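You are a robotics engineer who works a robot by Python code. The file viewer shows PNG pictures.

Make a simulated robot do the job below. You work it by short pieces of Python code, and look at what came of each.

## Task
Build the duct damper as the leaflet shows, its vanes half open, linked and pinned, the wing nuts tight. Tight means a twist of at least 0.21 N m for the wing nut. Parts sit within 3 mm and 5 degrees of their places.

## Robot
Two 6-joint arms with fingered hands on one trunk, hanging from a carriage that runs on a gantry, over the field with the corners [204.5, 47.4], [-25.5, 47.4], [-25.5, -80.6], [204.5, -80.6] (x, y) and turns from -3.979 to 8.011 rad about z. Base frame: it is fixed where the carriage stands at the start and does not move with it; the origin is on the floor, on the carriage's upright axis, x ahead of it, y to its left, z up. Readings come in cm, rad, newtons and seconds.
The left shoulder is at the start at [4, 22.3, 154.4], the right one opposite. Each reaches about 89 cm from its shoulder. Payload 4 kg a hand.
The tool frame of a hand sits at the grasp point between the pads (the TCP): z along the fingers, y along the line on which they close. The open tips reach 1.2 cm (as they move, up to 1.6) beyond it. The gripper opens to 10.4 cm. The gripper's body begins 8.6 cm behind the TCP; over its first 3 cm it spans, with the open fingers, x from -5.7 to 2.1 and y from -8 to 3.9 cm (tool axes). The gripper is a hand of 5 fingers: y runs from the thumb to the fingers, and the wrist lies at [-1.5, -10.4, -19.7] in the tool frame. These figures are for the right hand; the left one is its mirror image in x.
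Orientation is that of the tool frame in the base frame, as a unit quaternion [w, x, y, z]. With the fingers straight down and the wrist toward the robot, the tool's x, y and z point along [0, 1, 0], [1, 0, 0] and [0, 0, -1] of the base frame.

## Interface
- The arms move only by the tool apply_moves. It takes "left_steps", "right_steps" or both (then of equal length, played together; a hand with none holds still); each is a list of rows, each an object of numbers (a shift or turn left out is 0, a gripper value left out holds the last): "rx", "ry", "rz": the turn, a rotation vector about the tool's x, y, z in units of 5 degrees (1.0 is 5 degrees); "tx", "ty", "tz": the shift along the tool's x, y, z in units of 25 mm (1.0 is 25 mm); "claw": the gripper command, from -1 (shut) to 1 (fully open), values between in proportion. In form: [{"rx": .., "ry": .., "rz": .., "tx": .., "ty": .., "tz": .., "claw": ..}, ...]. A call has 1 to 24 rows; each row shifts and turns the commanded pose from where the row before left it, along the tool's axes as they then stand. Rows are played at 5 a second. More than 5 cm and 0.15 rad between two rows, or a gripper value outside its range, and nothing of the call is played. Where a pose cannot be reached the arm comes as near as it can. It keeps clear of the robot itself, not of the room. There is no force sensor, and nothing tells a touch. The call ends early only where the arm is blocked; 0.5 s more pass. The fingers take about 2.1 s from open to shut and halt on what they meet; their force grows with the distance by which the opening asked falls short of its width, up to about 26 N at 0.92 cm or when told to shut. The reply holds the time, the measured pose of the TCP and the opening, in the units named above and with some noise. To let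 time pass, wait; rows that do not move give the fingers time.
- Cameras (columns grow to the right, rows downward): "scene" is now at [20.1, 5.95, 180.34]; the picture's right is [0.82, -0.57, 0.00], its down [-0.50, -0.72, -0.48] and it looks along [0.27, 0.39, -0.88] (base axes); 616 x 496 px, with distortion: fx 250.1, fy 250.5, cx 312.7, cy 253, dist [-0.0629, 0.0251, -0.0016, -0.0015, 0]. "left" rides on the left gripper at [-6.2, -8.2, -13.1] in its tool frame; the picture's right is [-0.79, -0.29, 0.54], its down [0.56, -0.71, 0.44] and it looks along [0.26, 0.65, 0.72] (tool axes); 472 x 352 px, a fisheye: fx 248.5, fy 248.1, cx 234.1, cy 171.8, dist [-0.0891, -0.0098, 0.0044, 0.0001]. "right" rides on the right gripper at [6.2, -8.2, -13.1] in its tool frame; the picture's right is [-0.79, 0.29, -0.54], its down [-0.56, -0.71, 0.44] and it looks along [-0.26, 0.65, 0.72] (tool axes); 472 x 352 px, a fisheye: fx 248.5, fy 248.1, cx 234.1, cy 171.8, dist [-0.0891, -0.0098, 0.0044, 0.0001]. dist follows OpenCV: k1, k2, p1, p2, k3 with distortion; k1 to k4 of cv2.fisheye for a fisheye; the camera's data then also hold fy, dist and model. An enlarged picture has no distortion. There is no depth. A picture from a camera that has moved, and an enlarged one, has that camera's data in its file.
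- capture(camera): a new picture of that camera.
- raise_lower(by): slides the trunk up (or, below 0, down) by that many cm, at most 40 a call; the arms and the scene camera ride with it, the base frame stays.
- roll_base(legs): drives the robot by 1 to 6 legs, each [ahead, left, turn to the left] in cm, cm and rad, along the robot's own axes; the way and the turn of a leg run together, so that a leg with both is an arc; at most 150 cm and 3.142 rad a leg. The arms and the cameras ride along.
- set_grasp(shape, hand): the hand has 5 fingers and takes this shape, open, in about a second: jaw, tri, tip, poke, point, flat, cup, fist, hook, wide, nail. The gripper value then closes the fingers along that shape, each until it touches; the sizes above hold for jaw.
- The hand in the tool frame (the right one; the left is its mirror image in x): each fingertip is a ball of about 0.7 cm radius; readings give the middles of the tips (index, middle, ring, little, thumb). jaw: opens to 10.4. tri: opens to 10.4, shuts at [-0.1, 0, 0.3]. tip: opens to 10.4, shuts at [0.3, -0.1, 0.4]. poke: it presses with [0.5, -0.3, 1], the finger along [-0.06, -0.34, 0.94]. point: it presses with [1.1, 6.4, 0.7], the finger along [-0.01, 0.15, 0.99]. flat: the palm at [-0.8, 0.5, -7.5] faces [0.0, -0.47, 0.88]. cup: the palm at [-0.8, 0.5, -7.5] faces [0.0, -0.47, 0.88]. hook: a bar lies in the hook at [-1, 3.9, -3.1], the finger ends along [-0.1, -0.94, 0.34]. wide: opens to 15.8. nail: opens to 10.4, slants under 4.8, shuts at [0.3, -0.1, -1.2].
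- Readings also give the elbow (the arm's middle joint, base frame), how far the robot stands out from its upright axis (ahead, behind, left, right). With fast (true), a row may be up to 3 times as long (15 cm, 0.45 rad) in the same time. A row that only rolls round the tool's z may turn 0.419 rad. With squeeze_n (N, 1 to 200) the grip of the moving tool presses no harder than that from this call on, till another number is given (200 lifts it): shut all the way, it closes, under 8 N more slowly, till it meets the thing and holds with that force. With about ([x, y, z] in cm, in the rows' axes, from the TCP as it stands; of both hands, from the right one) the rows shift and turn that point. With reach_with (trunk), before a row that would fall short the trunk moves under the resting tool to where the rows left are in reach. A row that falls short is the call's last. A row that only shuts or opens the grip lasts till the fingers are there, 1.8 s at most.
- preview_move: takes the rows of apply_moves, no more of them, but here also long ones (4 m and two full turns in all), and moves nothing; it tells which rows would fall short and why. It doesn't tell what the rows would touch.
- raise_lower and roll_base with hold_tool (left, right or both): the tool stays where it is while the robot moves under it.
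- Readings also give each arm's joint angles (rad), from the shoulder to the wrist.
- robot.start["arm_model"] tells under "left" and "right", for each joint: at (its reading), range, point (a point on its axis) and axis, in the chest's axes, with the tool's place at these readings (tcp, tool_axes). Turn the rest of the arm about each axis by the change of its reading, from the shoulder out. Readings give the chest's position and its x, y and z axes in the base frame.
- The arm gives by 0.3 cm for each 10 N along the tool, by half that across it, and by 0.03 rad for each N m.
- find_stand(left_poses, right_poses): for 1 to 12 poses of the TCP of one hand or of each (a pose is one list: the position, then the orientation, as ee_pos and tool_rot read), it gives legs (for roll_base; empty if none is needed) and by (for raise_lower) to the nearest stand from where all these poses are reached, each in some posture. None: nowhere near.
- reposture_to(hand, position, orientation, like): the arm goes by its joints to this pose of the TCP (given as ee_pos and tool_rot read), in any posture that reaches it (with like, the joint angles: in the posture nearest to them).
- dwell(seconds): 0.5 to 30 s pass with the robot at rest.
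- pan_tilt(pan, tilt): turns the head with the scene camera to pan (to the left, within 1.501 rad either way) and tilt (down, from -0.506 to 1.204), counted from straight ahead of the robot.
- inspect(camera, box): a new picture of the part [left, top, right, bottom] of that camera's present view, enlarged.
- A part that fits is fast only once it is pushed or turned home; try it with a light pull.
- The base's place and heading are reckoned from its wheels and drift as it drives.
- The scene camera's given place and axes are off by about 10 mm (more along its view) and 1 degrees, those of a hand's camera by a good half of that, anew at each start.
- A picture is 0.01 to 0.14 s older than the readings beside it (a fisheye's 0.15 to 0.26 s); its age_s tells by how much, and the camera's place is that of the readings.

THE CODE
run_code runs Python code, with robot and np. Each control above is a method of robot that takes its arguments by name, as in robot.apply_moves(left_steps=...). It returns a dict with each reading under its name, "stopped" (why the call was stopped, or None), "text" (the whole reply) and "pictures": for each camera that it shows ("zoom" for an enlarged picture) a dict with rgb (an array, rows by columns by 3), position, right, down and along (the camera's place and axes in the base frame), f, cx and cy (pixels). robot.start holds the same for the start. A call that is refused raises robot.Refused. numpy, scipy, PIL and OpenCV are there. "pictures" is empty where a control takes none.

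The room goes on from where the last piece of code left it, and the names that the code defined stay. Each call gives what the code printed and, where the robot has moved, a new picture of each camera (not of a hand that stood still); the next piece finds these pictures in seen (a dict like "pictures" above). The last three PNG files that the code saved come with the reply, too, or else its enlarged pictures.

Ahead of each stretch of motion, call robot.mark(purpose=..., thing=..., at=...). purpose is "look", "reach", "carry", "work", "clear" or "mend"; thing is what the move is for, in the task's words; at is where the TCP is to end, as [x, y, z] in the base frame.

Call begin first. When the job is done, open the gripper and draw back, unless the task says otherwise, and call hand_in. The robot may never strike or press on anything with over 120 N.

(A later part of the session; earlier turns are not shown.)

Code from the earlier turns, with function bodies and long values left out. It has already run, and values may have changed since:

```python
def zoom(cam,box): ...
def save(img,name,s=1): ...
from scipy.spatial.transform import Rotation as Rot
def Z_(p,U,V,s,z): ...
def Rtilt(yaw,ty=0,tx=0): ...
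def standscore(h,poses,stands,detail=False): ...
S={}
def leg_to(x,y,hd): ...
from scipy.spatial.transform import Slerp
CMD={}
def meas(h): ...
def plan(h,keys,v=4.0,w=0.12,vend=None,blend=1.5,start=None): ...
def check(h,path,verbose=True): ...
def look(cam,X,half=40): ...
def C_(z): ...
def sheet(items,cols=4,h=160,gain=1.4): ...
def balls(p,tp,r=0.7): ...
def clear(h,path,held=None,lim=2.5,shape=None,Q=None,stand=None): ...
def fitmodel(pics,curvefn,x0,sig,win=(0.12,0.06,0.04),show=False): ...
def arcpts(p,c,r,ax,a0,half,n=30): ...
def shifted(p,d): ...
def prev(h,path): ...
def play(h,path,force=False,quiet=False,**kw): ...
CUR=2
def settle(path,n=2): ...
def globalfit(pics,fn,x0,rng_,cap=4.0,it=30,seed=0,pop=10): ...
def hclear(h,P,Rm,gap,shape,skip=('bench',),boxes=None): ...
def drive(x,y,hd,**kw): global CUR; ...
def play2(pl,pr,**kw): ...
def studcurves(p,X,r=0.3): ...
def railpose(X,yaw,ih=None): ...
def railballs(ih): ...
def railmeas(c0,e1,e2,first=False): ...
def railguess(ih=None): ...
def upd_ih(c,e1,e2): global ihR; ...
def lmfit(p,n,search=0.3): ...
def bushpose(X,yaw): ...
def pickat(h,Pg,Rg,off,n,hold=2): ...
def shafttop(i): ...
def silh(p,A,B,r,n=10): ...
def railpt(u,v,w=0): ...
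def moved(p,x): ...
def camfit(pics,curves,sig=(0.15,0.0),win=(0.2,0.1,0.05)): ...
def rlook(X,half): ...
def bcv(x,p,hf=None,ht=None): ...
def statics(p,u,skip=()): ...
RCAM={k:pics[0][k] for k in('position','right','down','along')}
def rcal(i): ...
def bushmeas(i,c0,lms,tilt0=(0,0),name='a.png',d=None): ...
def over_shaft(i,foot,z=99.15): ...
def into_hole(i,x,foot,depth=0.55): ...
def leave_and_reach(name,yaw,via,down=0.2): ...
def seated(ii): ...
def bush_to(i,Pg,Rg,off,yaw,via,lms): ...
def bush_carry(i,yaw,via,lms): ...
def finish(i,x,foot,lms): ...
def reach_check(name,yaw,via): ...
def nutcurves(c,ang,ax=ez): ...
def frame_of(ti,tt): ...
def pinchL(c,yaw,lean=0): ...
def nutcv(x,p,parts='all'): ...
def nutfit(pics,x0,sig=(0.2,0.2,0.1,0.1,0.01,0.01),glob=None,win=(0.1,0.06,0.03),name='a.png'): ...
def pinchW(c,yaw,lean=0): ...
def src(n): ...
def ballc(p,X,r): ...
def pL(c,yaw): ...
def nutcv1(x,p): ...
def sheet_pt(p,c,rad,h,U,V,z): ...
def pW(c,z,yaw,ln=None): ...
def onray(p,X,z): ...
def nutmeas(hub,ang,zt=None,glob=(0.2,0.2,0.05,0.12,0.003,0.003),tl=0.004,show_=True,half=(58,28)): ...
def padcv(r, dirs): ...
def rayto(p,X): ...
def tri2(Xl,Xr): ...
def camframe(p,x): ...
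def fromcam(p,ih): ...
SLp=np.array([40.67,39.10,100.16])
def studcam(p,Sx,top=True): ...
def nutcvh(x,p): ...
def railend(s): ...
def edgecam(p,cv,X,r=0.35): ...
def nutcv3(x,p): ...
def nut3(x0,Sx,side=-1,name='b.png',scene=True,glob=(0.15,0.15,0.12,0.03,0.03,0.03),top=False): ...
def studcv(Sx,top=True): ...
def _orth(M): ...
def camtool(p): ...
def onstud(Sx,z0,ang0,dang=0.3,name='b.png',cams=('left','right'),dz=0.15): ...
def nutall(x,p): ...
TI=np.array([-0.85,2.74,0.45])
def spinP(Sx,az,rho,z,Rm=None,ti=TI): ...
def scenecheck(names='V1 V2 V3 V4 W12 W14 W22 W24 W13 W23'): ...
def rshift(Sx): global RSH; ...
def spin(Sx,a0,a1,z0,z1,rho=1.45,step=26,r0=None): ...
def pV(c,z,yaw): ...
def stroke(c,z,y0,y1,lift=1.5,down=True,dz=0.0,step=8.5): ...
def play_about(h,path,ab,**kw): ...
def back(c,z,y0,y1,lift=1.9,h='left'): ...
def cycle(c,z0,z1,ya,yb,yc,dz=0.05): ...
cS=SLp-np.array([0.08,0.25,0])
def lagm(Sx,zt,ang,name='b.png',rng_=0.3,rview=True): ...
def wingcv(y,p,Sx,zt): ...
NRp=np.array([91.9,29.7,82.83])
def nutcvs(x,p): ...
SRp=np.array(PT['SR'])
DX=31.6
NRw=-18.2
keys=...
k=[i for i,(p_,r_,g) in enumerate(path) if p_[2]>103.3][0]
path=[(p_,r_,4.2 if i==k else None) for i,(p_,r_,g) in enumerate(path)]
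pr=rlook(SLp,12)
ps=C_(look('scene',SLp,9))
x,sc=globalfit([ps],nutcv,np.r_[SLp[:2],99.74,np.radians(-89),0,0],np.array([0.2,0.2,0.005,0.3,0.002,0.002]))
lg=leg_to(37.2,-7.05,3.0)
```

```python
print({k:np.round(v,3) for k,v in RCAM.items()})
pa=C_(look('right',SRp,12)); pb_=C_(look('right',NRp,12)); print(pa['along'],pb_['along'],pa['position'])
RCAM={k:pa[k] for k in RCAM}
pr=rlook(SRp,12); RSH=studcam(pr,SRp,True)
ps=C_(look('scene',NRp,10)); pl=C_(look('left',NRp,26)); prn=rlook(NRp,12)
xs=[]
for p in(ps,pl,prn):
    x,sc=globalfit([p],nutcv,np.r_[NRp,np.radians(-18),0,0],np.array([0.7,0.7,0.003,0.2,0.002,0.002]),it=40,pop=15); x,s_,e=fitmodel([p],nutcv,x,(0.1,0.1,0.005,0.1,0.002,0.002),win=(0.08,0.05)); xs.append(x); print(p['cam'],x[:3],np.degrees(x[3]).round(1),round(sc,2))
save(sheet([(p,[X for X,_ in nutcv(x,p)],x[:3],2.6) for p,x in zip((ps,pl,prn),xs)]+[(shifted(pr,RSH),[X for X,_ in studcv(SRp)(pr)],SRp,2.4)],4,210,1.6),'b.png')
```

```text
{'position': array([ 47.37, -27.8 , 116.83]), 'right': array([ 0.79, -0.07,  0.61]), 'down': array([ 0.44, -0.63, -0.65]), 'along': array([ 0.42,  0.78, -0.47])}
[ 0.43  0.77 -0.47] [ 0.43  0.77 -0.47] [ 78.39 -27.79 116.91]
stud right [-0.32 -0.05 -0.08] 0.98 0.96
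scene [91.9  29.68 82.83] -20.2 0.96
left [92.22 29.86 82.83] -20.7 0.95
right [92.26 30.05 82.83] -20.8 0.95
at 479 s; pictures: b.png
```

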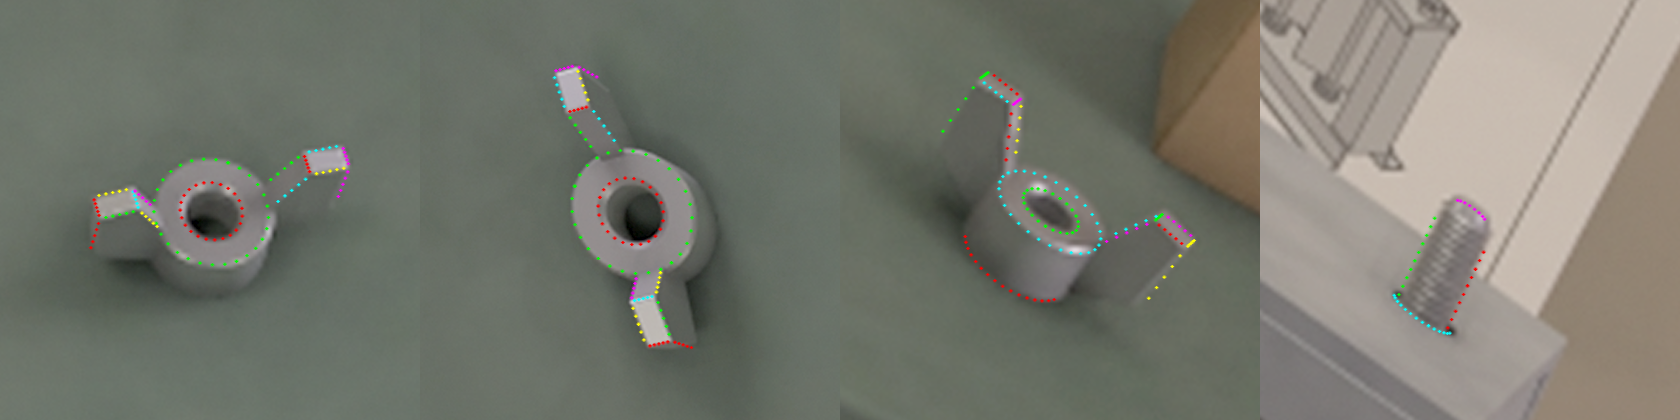

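```python
RCAM['position']=RCAM['position']+RSH; RSH=np.zeros(3)
NRp=np.array([91.92,29.8,82.83]); NRw=-20.6; cf=NRp-np.array([0.05,0.15,0])
keys=[(*pW(cf,88,NRw),None,4.0),(*pW(cf,84.6,NRw),None,2.0),(*pW(cf,83.3,NRw),None,0.8)]
path=settle([(p_,r_,None) for p_,r_,g in plan('left',keys,blend=1.0)],2)
print(check('left',path)); clear('left',path,lim=2.5); print(prev('left',path))
```

```text
rows 11 err 0.02 margins [1.4  0.33 0.88 2.44 0.8  2.49] min|q6| 0.63 max dq [0.03 0.02 0.14 0.03 0.11 0.06] end q [ 0.36  0.16  0.92  0.42 -0.63 -0.51]
True
clear {'fingers-bench': (0.7, 10), 'fingers-block': (1.0, 8), 'thumb-bench': (0.6, 10)}
['every row is in reach']
at 479 s; pictures: scene
```

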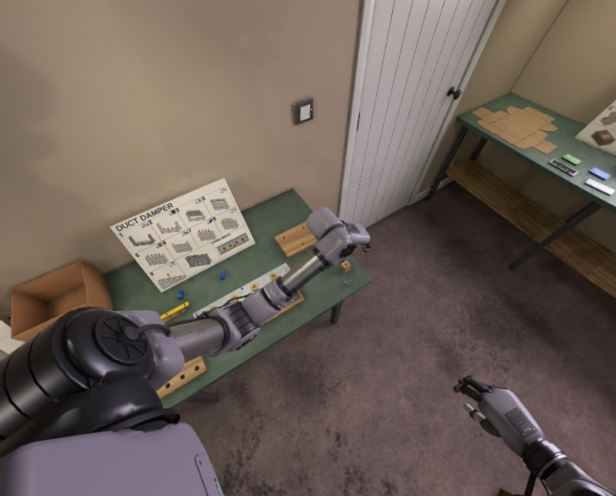

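```python
LN=8
keys=[(*pW(cf,88,NRw),None,4.0),(*pW(cf,84.6,NRw),None,2.0),(*pW(cf,83.3,NRw),None,0.8)]
path=settle([(p_,r_,None) for p_,r_,g in plan('left',keys,blend=1.0)],2); clear('left',path,lim=2.5)
play('left',path)
def nutpads(c0,ang):
    pl=C_(look('left',c0,58)); ps=C_(look('scene',c0,10)); pr=rlook(c0,22); out={}
    for p in(pl,pr):
        x,sc=globalfit([p],nutcv,np.r_[c0,np.radians(ang),0,0],np.array([0.45,0.45,0.003,0.1,0.002,0.002]),it=40,pop=15); x,s_,e=fitmodel([p],nutcv,x,(0.1,0.1,0.005,0.1,0.002,0.002),win=(0.08,0.05)); out[p['cam']]=x; print(p['cam'],x[:3],np.degrees(x[3]).round(1),round(sc,2))
    T_,R_t=camtool(pl); tp=T_+np.array(S['left_fingertips'])[[0,4]]@R_t.T; xl=out['left']; a=np.radians(ang); Rw=np.array([[np.cos(a),np.sin(a),0],[-np.sin(a),np.cos(a),0],[0,0,1]])
    print('pads (camera pose)',((tp-xl[:3])@Rw.T).round(2).tolist(),'T-cmd',T_-CMD['left'][0],'reading-cmd',meas('left')[0]-CMD['left'][0])
    tr=tp+out['right'][:3]-xl[:3]
    save(sheet([(pl,[X for X,_ in nutcv(xl,pl)]+balls(pl,tp),c0+[0,0,0.3],4.0),(pr,[X for X,_ in nutcv(out['right'],pr)]+balls(pr,tr),c0+[0,0,0.3],4.0)],2,420,1.5),'b.png'); return pl,pr,out,tp
pl,pr,out,tp=nutpads(NRp,NRw)
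```

```text
clear {'fingers-bench': (0.7, 10), 'thumb-bench': (0.6, 10), 'fingers-block': (1.4, 10)}
left t 482.0 P [91.75 29.9  83.74] dP [-0.18 -0.06  0.04] dR [-0.29 -0.01 -0.53] gap 4.19 chest z 147.03
left [91.87 29.88 82.83] -19.7 0.81
right [91.64 29.79 82.83] -20.4 0.9
pads (camera pose) [[2.64, -0.22, 0.68], [-2.96, -0.33, 0.63]] T-cmd [-0.18  0.06  0.21] reading-cmd [-0.18 -0.06  0.04]
at 482 s; pictures: scene, left, b.png
```

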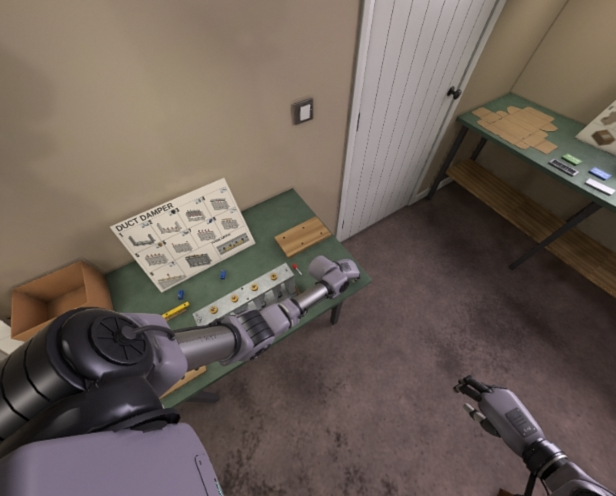

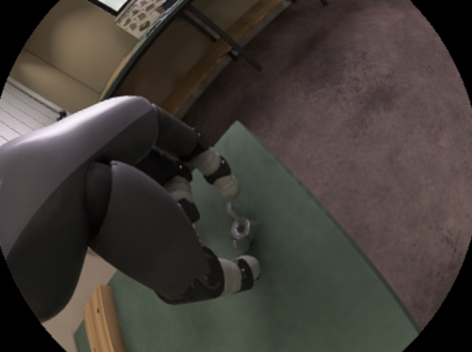

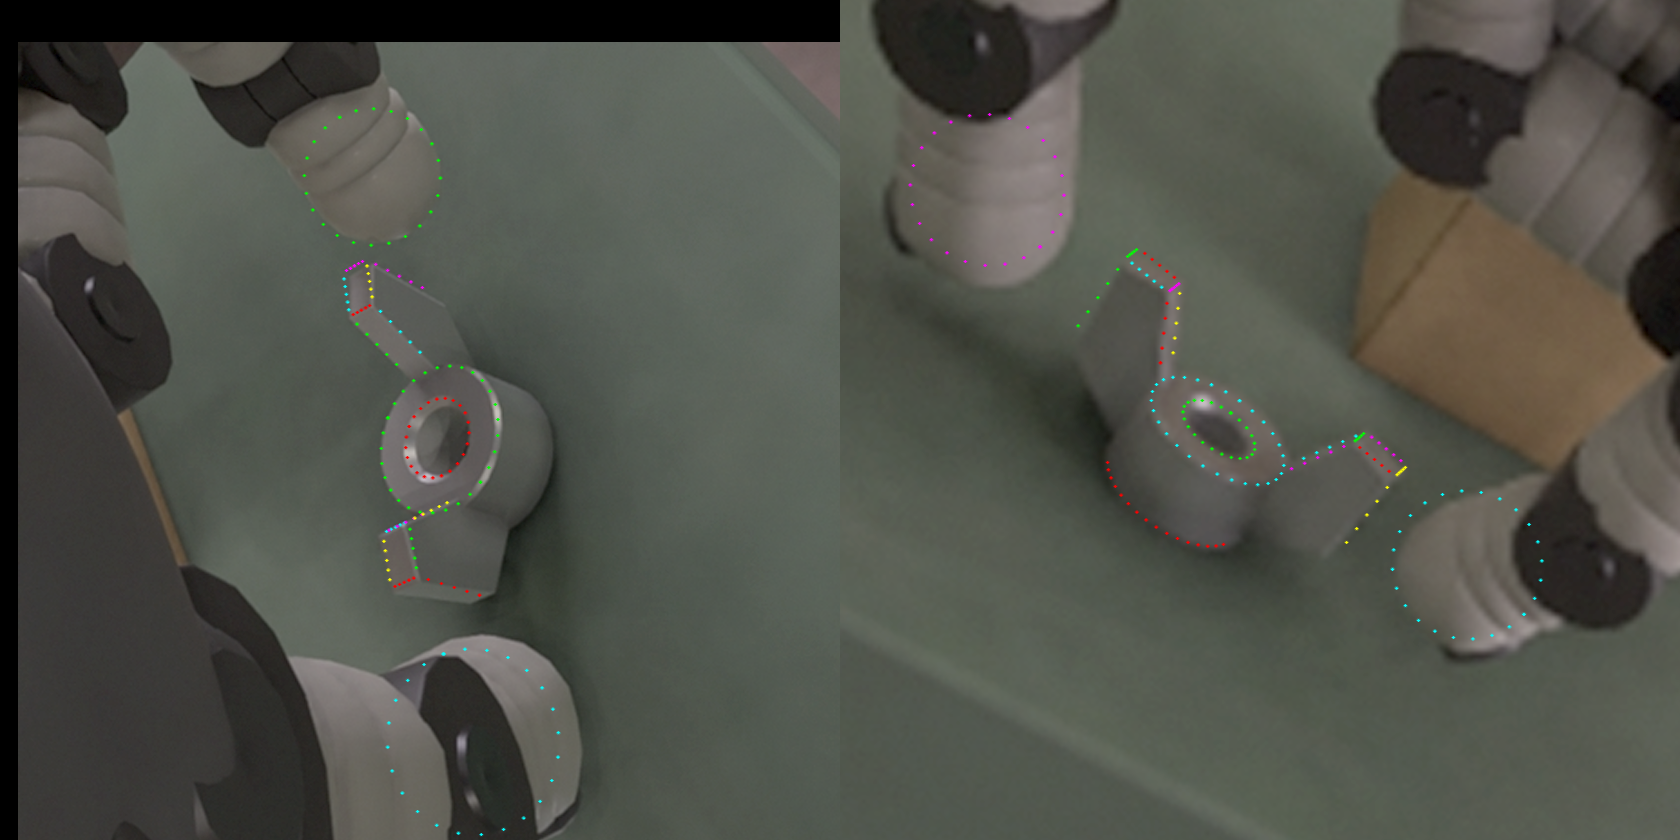

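```python
ew=np.array([np.cos(np.radians(NRw)),np.sin(np.radians(NRw)),0]); nl=np.array([-ew[1],ew[0],0])
cf2=cf+0.17*nl+0.13*ew; wa=NRw+1.0
P1_,R1_=pW(cf2,83.18,wa)
path=[(P1_,R1_,None),(P1_,R1_,None),(P1_,R1_,0)]+[(P1_,R1_,None)]*3
play('left',path,squeeze_n=7); print(S['left_fingertips'])
pl,pr,out,tp=nutpads(NRp,NRw)
```

```text
left t 484.5 P [91.81 30.04 83.79] dP [-0.3  -0.04  0.21] dR [-0.06  0.   -0.88] gap 2.76 chest z 147.03
[[-0.64, 2.08, 0.41], [1.03, -0.23, -5.45], [2.65, -0.59, -6.21], [4.22, -0.95, -6.71], [-0.04, -2.03, 0.32]]
left [92.   29.93 82.83] -22.6 0.86
right [91.57 29.92 82.83] -27.0 0.94
pads (camera pose) [[1.96, -0.15, 0.67], [-2.19, -0.3, 0.63]] T-cmd [-0.29 -0.03  0.31] reading-cmd [-0.3  -0.04  0.21]
at 484 s; pictures: scene, left, b.png
```

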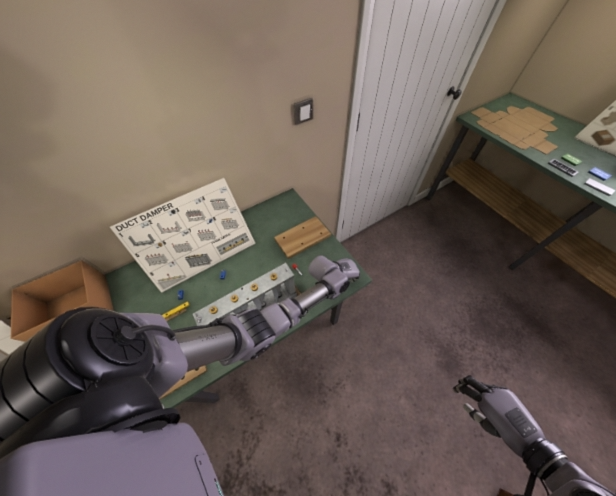

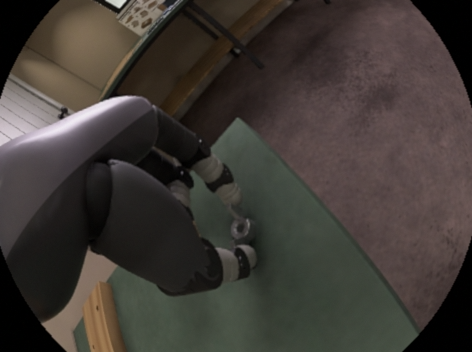

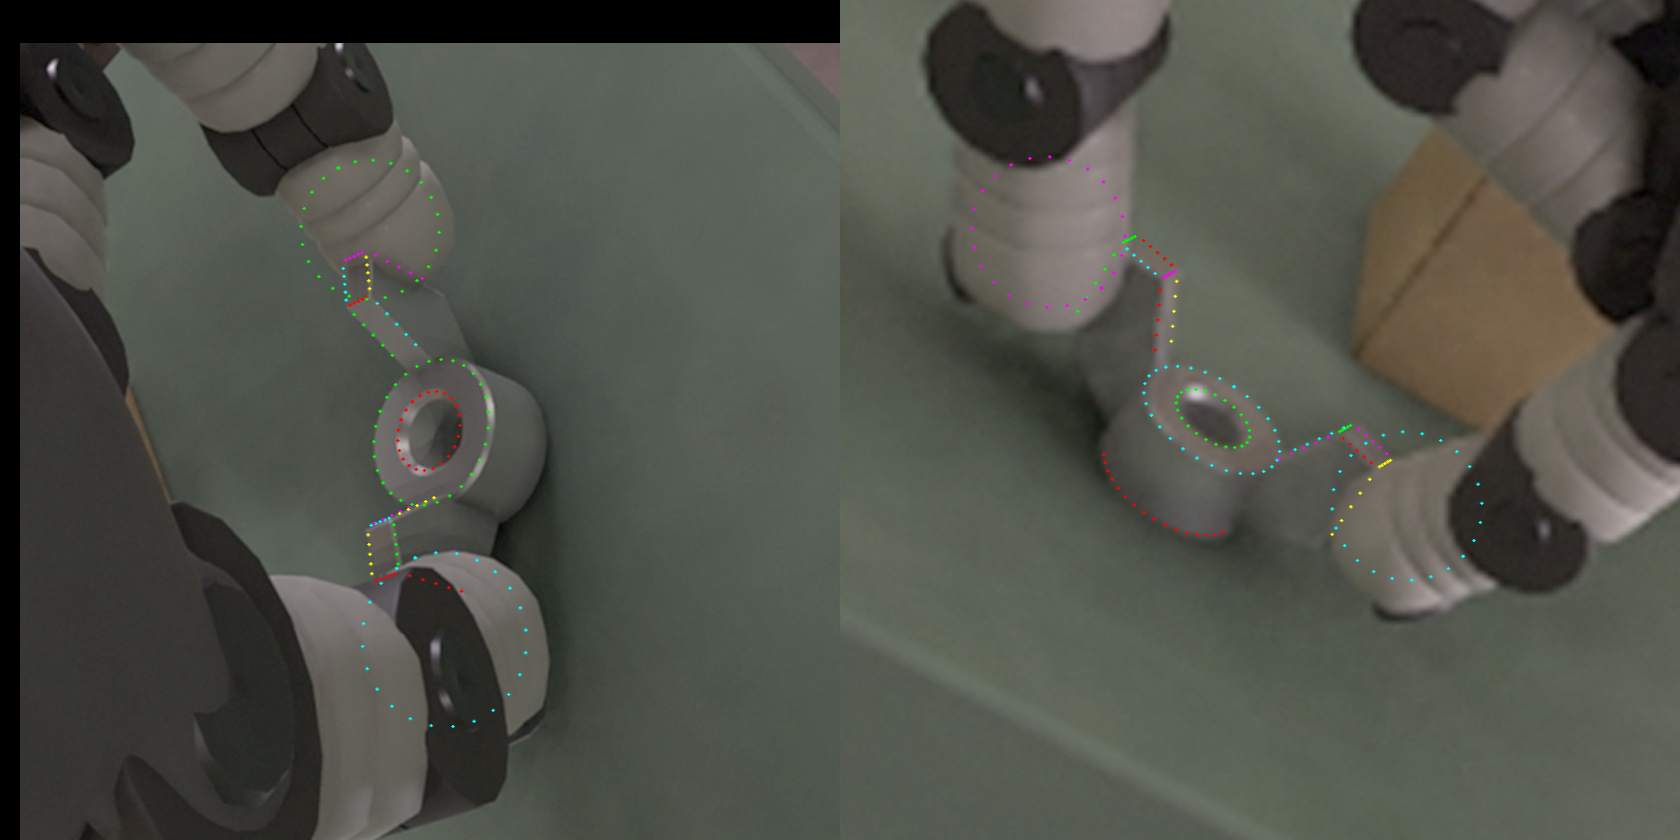

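```python
xl=out['left']; ih0=camframe(pl,xl); plA=pl
robot.mark(purpose='carry',thing='wing nut to the right stud',at=[float(v) for v in pW(SRp,101.0,70)[0]])
path=[(*pW(cf2,83.18+d_,wa+d_*1.5),None) for d_ in(0.25,0.6,0.9)]
play('left',settle(path,2)); print(S['left_fingertips'])
g=fromcam(C_(look('left',NRp,50)),ih0)
pl=C_(look('left',g[:3],58)); pr=rlook(g[:3],22)
xl,s_,e=fitmodel([pl],nutcv,g,(0.05,0.05,0.05,0.05,0.05,0.05),win=(0.12,0.05,0.03)); ih1=camframe(pl,xl); print(ih0,ih1,e,sep='\n')
save(sheet([(pl,[X for X,_ in nutcv(g,pl)],g[:3]+[0,0,0.3],4.0),(pr,[],g[:3]+[0,0,0.3],4.0)],2,420,1.5),'b.png')
```

```text
left t 485.5 P [91.91 29.97 84.6 ] dP [-0.19 -0.11  0.12] dR [-0.19 -0.16 -0.86] gap 2.76 chest z 147.03
[[-0.64, 2.08, 0.41], [0.97, -0.31, -5.4], [2.65, -0.59, -6.21], [4.22, -0.95, -6.71], [-0.04, -2.03, 0.32]]
(array([ 0.34,  3.6 , 15.54]), array([-0.63, -0.4 , -0.66]), array([-0.1 , -0.81,  0.58]))
(array([ 0.32,  3.57, 15.42]), array([-0.64, -0.42, -0.65]), array([-0.09, -0.8 ,  0.6 ]))
0.6922671868839678
at 486 s; pictures: scene, left, b.png
```

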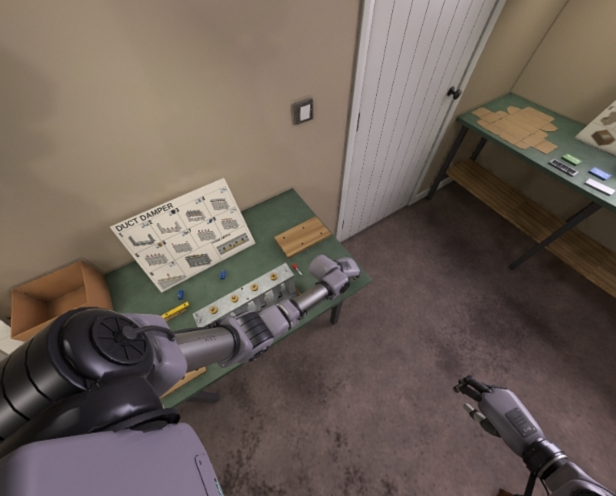

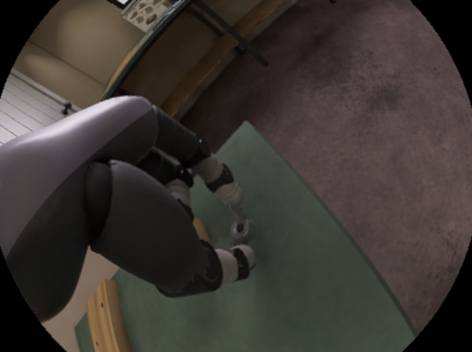

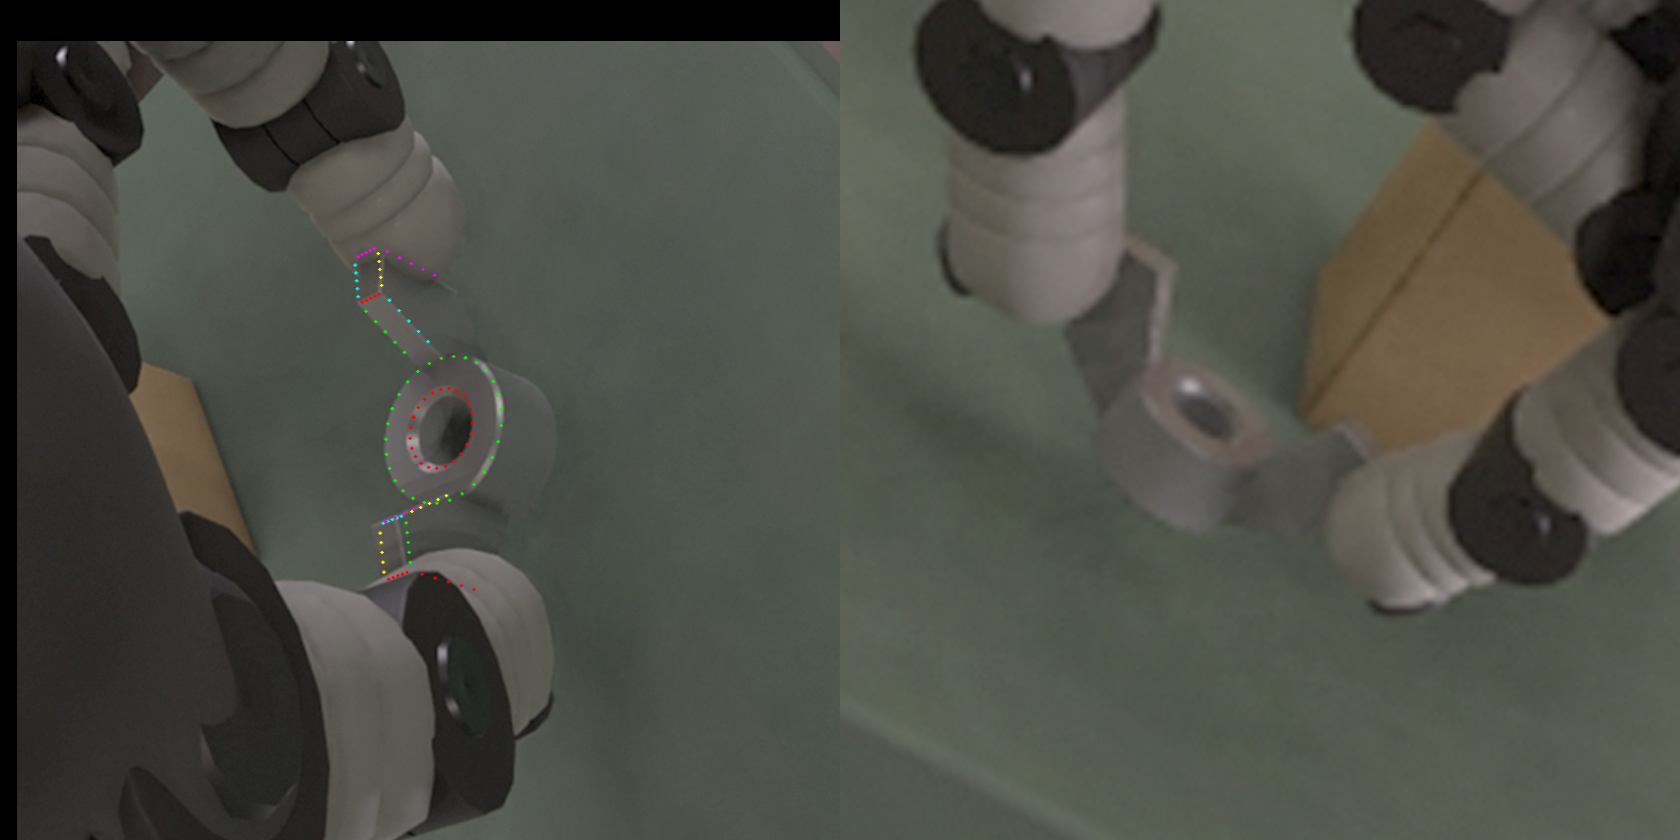

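```python
cN=SRp+np.array([-0.05,-0.15,0]); zN=101.85
keys=[pW([90.2,29.6],89,-12),pW([82.5,31.5],98.5,15),pW([74.5,36.3],103.4,46),pW(cN,102.7,68),pW(cN,zN,68)]
path=settle([(p_,r_,None) for p_,r_,g in plan('left',keys,v=3.5,w=0.13)],2)
print(check('left',path)); clear('left',path,lim=2.5); print(prev('left',path))
```

```text
rows 16 err 0.01 margins [1.07 0.28 0.56 2.38 0.27 1.8 ] min|q6| 0.66 max dq [0.07 0.02 0.18 0.11 0.11 0.17] end q [-0.07  0.22  1.88 -0.49 -1.73  1.2 ]
True
clear {'fingers-studR': (0.9, 15), 'thumb-studR': (1.0, 15), 'fingers-postR': (2.3, 15), 'fingers-toprail': (2.2, 13), 'thumb-postR': (2.3, 13), 'thumb-toprail': (2.3, 15)}
['every row is in reach']
at 486 s; pictures: scene
```

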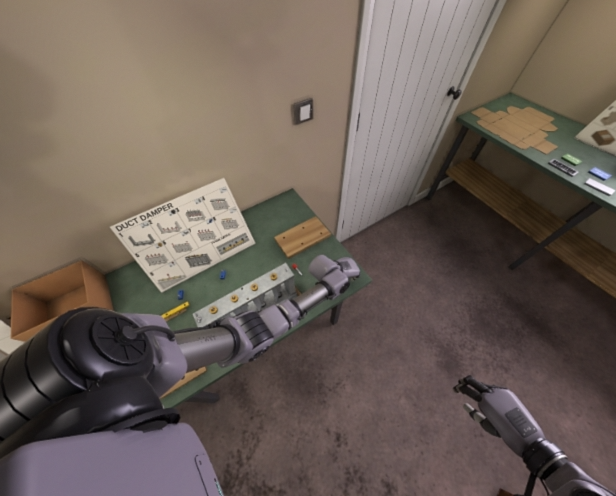

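```python
play('left',path); print(S['left_fingertips'])
g=fromcam(C_(look('left',SRp+[0,0,1.2],50)),ih1); print(g[:3]-SRp-[0,0,0.9],np.degrees(g[3:]))
pl=C_(look('left',SRp+[0,0,0.7],56)); pr=rlook(SRp+[0,0,0.6],11); ps=C_(look('scene',SRp+[0,0,0.5],10))
save(sheet([(p,[X for X,_ in nutcv(g,p)]+[X for X,_ in studcv(SRp)(p)]+[X for X,_ in railend(1)(p)],SRp+[0,0,0.6],r) for p,r in((pl,3.0),(pr,2.2),(ps,3.5))],3,290),'b.png')
```

```text
left t 489.1 P [ 71.04  39.36 102.44] dP [-0.03  0.27  0.19] dR [-0.34 -0.03 -0.71] gap 0.0 chest z 147.03
[[-0.65, 0.45, 0.38], [0.93, -0.25, -5.89], [2.77, -0.41, -6.68], [4.31, -0.79, -6.99], [0.12, -0.36, 0.28]]
[-0.31  0.27  0.39] [65.24  1.61  1.15]
at 489 s; pictures: scene, left, b.png
```

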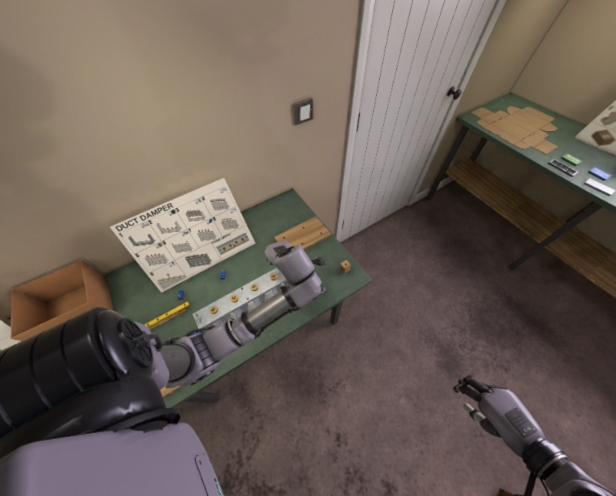

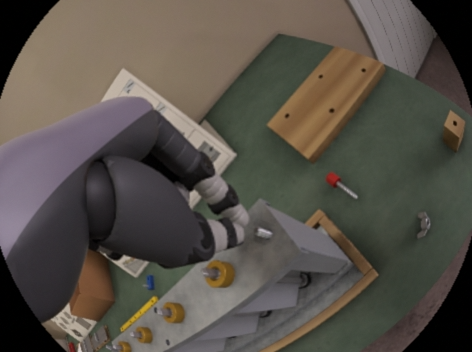

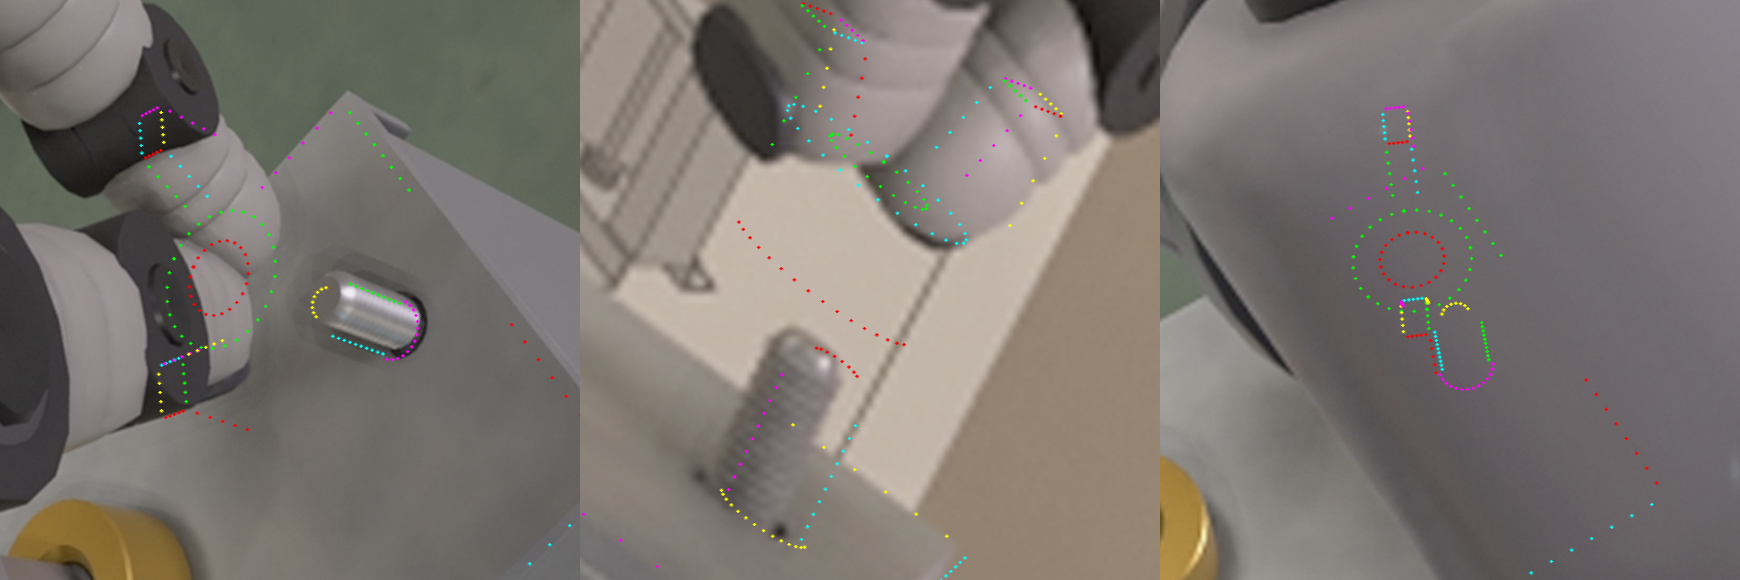

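```python
p=robot.capture(camera='left')['pictures']['left']
z=zoom('left',[400,200,448,250]); z['cam']='left'; z['st']=CUR; pl=C_(z); H_,W_=pl['rgb'].shape[:2]
Xn=Z_(pl,W_/2,H_/2,1,82.5); print(Xn)
pl=C_(look('left',Xn,24)); pr=rlook(Xn,12); ps=C_(look('scene',Xn,10))
save(sheet([(p,[Xn[None]],Xn,3.0) for p in(pl,pr,ps)],3,290,1.6),'b.png')
```

```text
[82.48 31.29 82.5 ]
at 489 s; pictures: b.png
```

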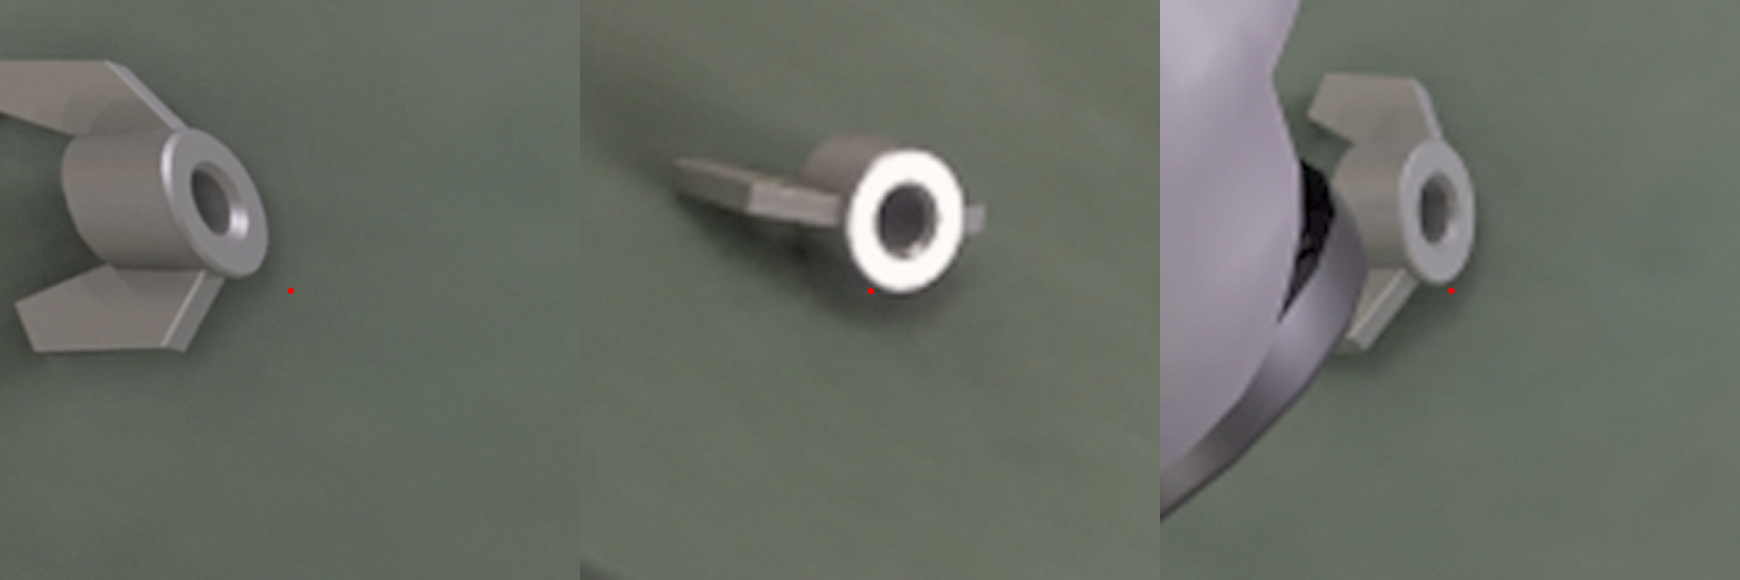

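```python
def lyingpose(x):
    "x: base centre (3), azimuth of the base's normal, its elevation, roll"
    d=np.array([np.cos(x[3])*np.cos(x[4]),np.sin(x[3])*np.cos(x[4]),np.sin(x[4])]); e=np.array([-np.sin(x[3]),np.cos(x[3]),0]); n=np.cross(d,e); e2=e*np.cos(x[5])+n*np.sin(x[5]); return x[:3],-d,e2,np.cross(d,e2)
def lyingcv(x,p):
    b,ax,e,n=lyingpose(x); o=[(arcpts(p,b,0.72,ax,0,180,30),0),(arcpts(p,b,0.385,ax,0,180,20),0)]+silh(p,b+0.1*ax,b+0.8*ax,0.73,5)
    W=[(0.75,0.22),(1.55,0.68),(1.58,1.79),(1.12,1.79),(0.7,0.98)]
    for s in(1,-1):
        q=[b+s*u*e+w*ax+0.15*n for u,w in W]; o+=[(np.linspace(A+(B-A)*0.15,B-(B-A)*0.15,6),0) for A,B in zip(q[:-1],q[1:])]
    return o
RCAM['position']=RCAM['position']+studcam(rlook(SRp,12),SRp,True)*1.0
pr=rlook(SRp,12); d2=studcam(pr,SRp,True); RCAM['position']=RCAM['position']+d2
pl=C_(look('left',Xn+[0,1.0,0],30)); pr=rlook(Xn+[0,0.5,0],12); ps=shifted(C_(look('scene',Xn,10)),np.array([-0.04,0.09,0]))
b0,gp=tri2.__call__(*[np.zeros(3)]*2) if False else (None,None)
fits={}
for p in(ps,pl,pr):
    x,sc=max([globalfit([p],lyingcv,np.r_[82.8,31.9,82.9,np.radians(-55),np.radians(20),0],np.array([0.9,0.9,0.003,0.35,0.05,0.01]),it=40,pop=15,seed=s) for s in(0,1)],key=lambda t:t[1])
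    x,s_,e=fitmodel([p],lyingcv,x,(0.1,0.1,0.005,0.1,0.05,0.02),win=(0.08,0.05)); fits[p['cam']]=x; print(p['cam'],x[:3],np.degrees(x[3:]),round(sc,2),round(e,2))
save(sheet([(p,[X for X,_ in lyingcv(fits[p['cam']],p)],fits[p['cam']][:3]+[-0.3,0.5,0],2.6) for p in(ps,pl,pr)],3,290,1.6),'b.png')
```

```text
stud right [0.17 0.03 0.04] 0.94 0.64
stud right [ 0. -0. -0.] 0.94 0.66
scene [82.82 31.97 82.9 ] [-41.    20.79   2.2 ] 0.84 0.98
left [82.83 32.1  82.9 ] [-44.69  24.04  -1.94] 0.97 0.83
right [82.72 31.33 82.9 ] [-46.69  16.82  -0.16] 0.95 0.67
at 489 s; pictures: b.png
```

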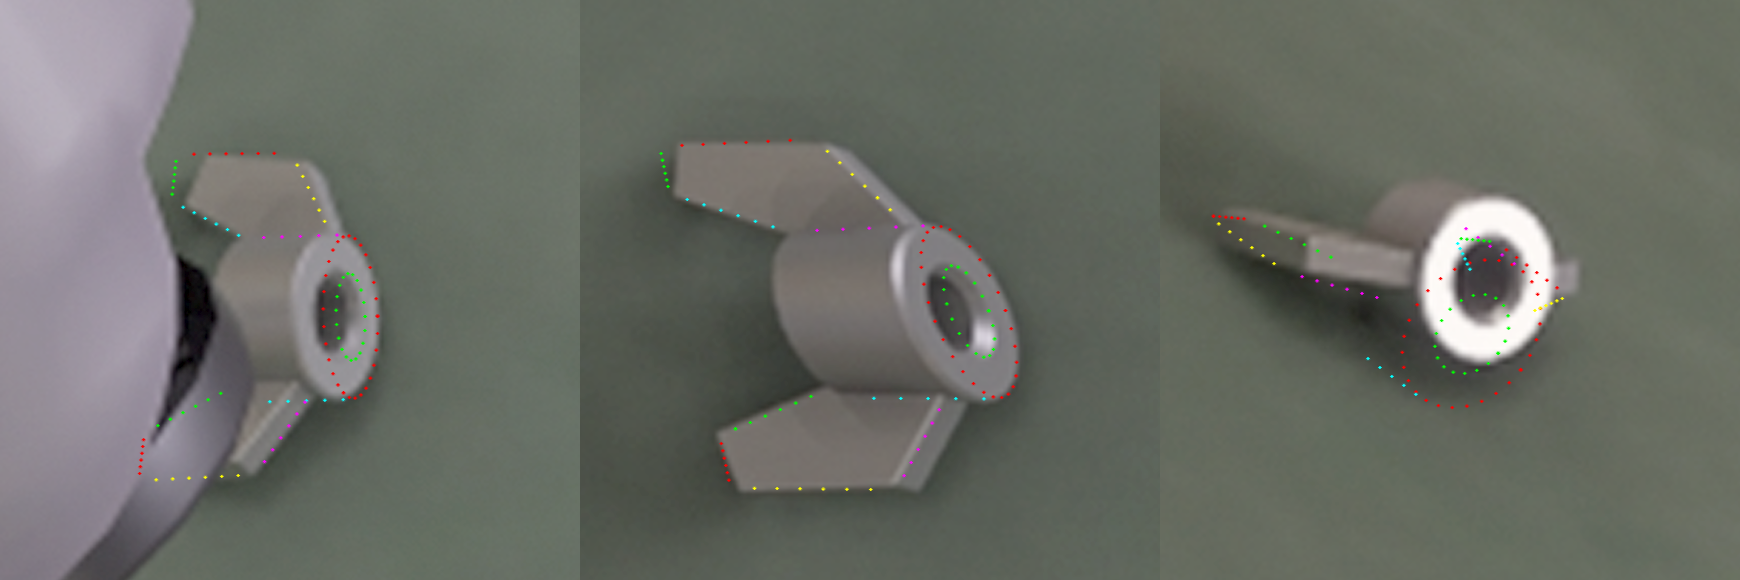

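```python
fits={}
for p in(ps,pl,pr):
    x,sc=max([globalfit([p],lyingcv,np.r_[82.7,32.1,83.03,np.radians(-44),np.radians(33),0],np.array([0.5,0.5,0.003,0.15,0.02,0.005]),it=40,pop=15,seed=s) for s in(0,1)],key=lambda t:t[1])
    x,s_,e=fitmodel([p],lyingcv,x,(0.1,0.1,0.005,0.1,0.02,0.01),win=(0.08,0.05)); fits[p['cam']]=x; print(p['cam'],x[:3],np.degrees(x[3:]),round(sc,2),round(e,2))
save(sheet([(p,[X for X,_ in lyingcv(fits[p['cam']],p)],fits[p['cam']][:3]+[-0.3,0.5,0],2.6) for p in(ps,pl,pr)],3,290,1.6),'b.png')
Bc=fits['scene'][:3]; azp=np.degrees(np.mean([fits[k][3] for k in fits])); dpush=np.array([np.cos(np.radians(azp)),np.sin(np.radians(azp)),0]); O1=np.r_[Bc[:2]-0.357*dpush[:2],81.93]
TT=np.array([-0.06,-2.85,0.29]); stand=(36.62,-7.13,147.03,2.9)
for yw in(-30,-10,10,30):
    for ln in(-15,0,12):
        Rm=Rtilt(yw,ln,0); P_=O1-2.0*dpush+[0,0,1.1]-Rm@TT
        print(yw,ln,hclear('left',P_,Rm,4.2,'tip'),standscore('left',[(P_,Rm)],[stand]).round(2),(P_+Rm@TI)[2].round(2))
for ln in(-10,-15,-20,-25):
    P_,Rm=pinchW(O1+1.63*dpush+[0,0,1.35],azp+90,ln); print(ln,hclear('left',P_,Rm,4.2,'tip'),standscore('left',[(P_,Rm),pinchW(SRp+[0,0,1],68,ln),pinchW(SRp+[0,0,0.4],43,ln)],[stand]).round(2),hclear('left',*pinchW(SRp+[0,0,0.4],55,ln),2.8,'tip',skip=('studR','postR','toprail')))
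```

```text
scene [82.68 32.01 83.03] [-46.52  32.81  -0.09] 0.9 0.69
left [82.75 32.14 83.03] [-46.5   33.72  -0.24] 0.99 0.95
right [82.67 32.12 83.03] [-47.13  32.59  -0.14] 1.0 0.55
-30 -15 (-0.2, 'cam-toprail') [[0.45]] 83.08
-30 0 (-0.8, 'wrist-studR') [[0.5]] 82.87
-30 12 (-1.1, 'wrist-toprail') [[0.44]] 82.71
-10 -15 (-1.5, 'wrist-toprail') [[0.55]] 83.08
-10 0 (-1.1, 'wrist-studR') [[0.45]] 82.87
-10 12 (0.3, 'wrist-toprail') [[0.36]] 82.71
10 -15 (-3.4, 'wrist-studR') [[0.5]] 83.08
10 0 (-0.5, 'wrist-toprail') [[0.39]] 82.87
10 12 (2.5, 'wrist-toprail') [[0.31]] 82.71
30 -15 (-2.7, 'wrist-toprail') [[0.42]] 83.08
30 0 (1.3, 'wrist-toprail') [[0.34]] 82.87
30 12 (4.2, 'fingers-block') [[0.27]] 82.71
-10 (4.4, 'palm-postR') [[0.24 0.49 0.45]] (1.9, 'thumb-bush4')
-15 (3.4, 'palm-postR') [[0.27 0.47 0.45]] (1.9, 'thumb-bush4')
-20 (2.4, 'wrist-toprail') [[0.29 0.45 0.46]] (1.9, 'thumb-bush4')
-25 (1.5, 'wrist-toprail') [[0.31 0.45 0.49]] (1.8, 'thumb-bush4')
at 489 s; pictures: b.png
```

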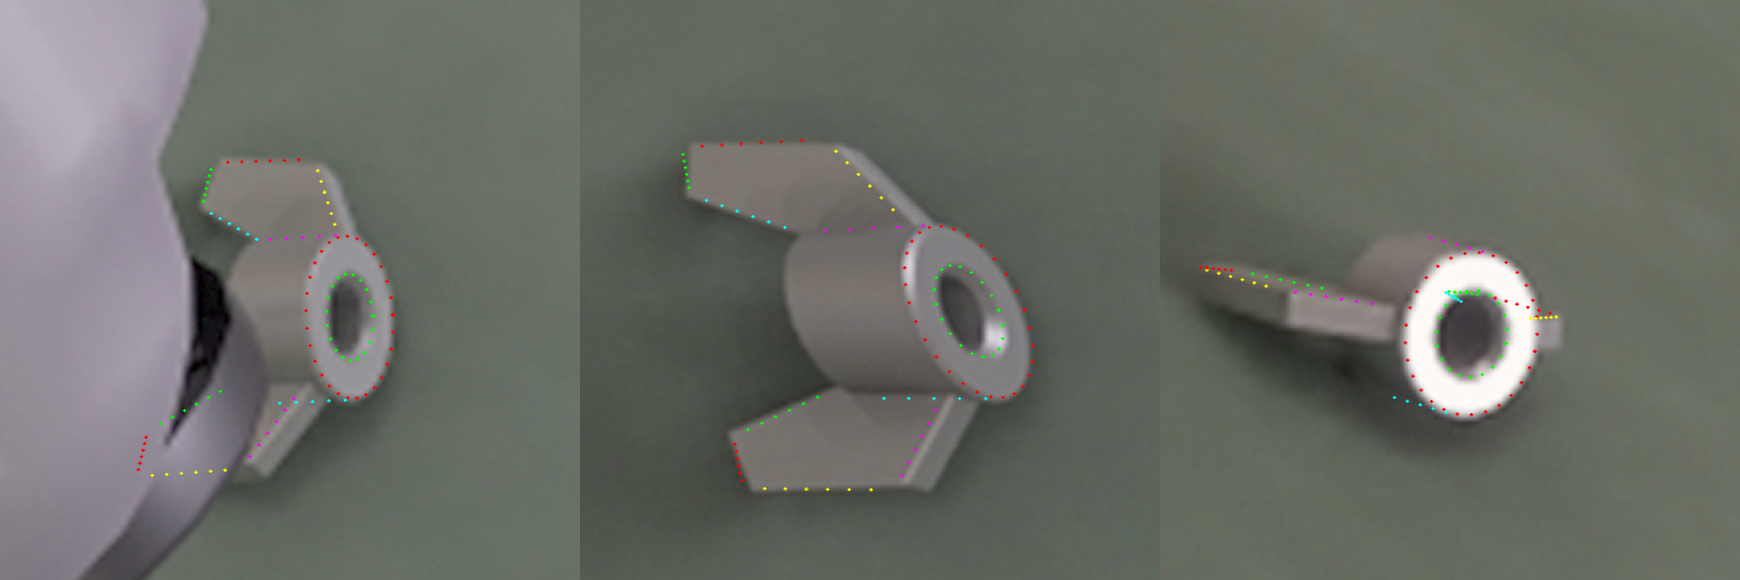

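```python
Bc=np.array([82.7,32.08,83.03]); azp=-46.7; dpush=np.array([np.cos(np.radians(azp)),np.sin(np.radians(azp)),0]); lpush=np.array([-dpush[1],dpush[0],0]); O1=np.r_[Bc[:2]-0.357*dpush[:2],81.93]
Rp=Rtilt(10,12,7); print((Rp@(TI-TT))[2]); 
if (Rp@(TI-TT))[2]<0: Rp=Rtilt(10,12,-7); print((Rp@(TI-TT))[2])
OFFp=np.array([-0.12,0.08,0.15])
def thumbP(u,z): return O1+u*dpush+[0,0,z]-Rp@TT-OFFp
Rnow=CMD['left'][1]; Rmid=lambda t:Slerp([0,1],Rot.from_matrix([Rnow,Rp]))(t).as_matrix()
keys=[(CMD['left'][0]+[1.0,-0.7,1.6],Rmid(0.05),4.2),(np.array([80.5,34.0,101.5]),Rmid(0.5),None),(thumbP(-2.2,8),Rp,None),(thumbP(-2.2,2.5),Rp,None,2.0),(thumbP(-2.2,1.2),Rp,None,0.8)]
path=plan('left',keys,v=3.5,w=0.13); path=settle([(p_,r_,4.2 if i==1 else None) for i,(p_,r_,g) in enumerate(path)],2)
print(check('left',path)); clear('left',path,lim=2.5); print(prev('left',path))
```

```text
-0.985949988369363
0.3467753930867334
rows 20 err 0.01 margins [1.08 0.25 0.61 2.32 0.27 1.81] min|q6| 0.48 max dq [0.02 0.04 0.09 0.08 0.13 0.12] end q [ 0.04  0.15  1.16 -0.28 -0.48  0.3 ]
True
clear {'fingers-postR': (2.5, 0), 'fingers-toprail': (2.4, 0), 'fingers-studR': (1.1, 0), 'thumb-toprail': (2.5, 0), 'thumb-studR': (1.2, 0), 'wrist-toprail': (1.9, 19), 'fingers-bench': (0.7, 17), 'thumb-bench': (0.3, 19), 'wrist-postR': (2.4, 17)}
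['every row is in reach']
at 489 s; pictures: scene
```

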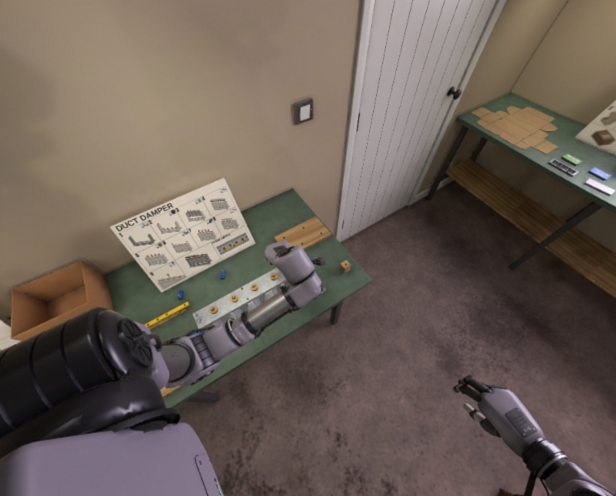

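```python
robot.mark(purpose='mend',thing='wing nut (fell on its side): tip it upright',at=[float(v) for v in thumbP(0.5,1.95)])
play('left',path,squeeze_n=12); print(S['left_fingertips'])
pl=C_(look('left',Bc,56)); pr=rlook(Bc,18); x0=np.r_[Bc,np.radians(azp),np.radians(33),0]; f2={}
for p in(pl,pr):
    x,sc=globalfit([p],lyingcv,x0,np.array([0.4,0.4,0.003,0.05,0.005,0.005]),it=40,pop=15); x,s_,e=fitmodel([p],lyingcv,x,(0.1,0.1,0.005,0.05,0.01,0.01),win=(0.08,0.05)); f2[p['cam']]=x; print(p['cam'],x[:3],np.degrees(x[3:]),round(sc,2))
T_,R_t=camtool(pl); tp=T_+np.array(S['left_fingertips'])[[0,4]]@R_t.T; d=tp[1]-f2['left'][:3]+Bc-O1; print('thumb u,lat,z',d@dpush,d@lpush,d[2],'T-cmd',T_-CMD['left'][0],meas('left')[0]-CMD['left'][0])
save(sheet([(pl,[X for X,_ in lyingcv(f2['left'],pl)]+balls(pl,tp,0.82),Bc-0.7*dpush,3.4),(pr,[X for X,_ in lyingcv(f2['right'],pr)]+balls(pr,tp+f2['right'][:3]-f2['left'][:3],0.82),Bc-0.7*dpush,3.4)],2,400,1.6),'b.png')
```

```text
left t 493.3 P [83.69 34.4  83.88] dP [-0.14  0.13  0.27] dR [-0.17 -0.04 -0.7 ] gap 3.99 chest z 147.03
[[-0.82, 2.67, 0.49], [1.04, -0.37, -4.72], [2.66, -0.78, -5.61], [4.24, -1.0, -6.23], [0.0, -2.83, 0.31]]
left [82.8  32.01 83.03] [-46.17  32.28  -0.33] 0.95
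right [82.68 32.09 83.03] [-47.28  31.36  -0.63] 1.0
thumb u,lat,z -2.3700116040875576 0.06697557457648563 1.2661621062061812 T-cmd [-0.09  0.08  0.21] [-0.14  0.13  0.27]
at 493 s; pictures: scene, left, b.png
```

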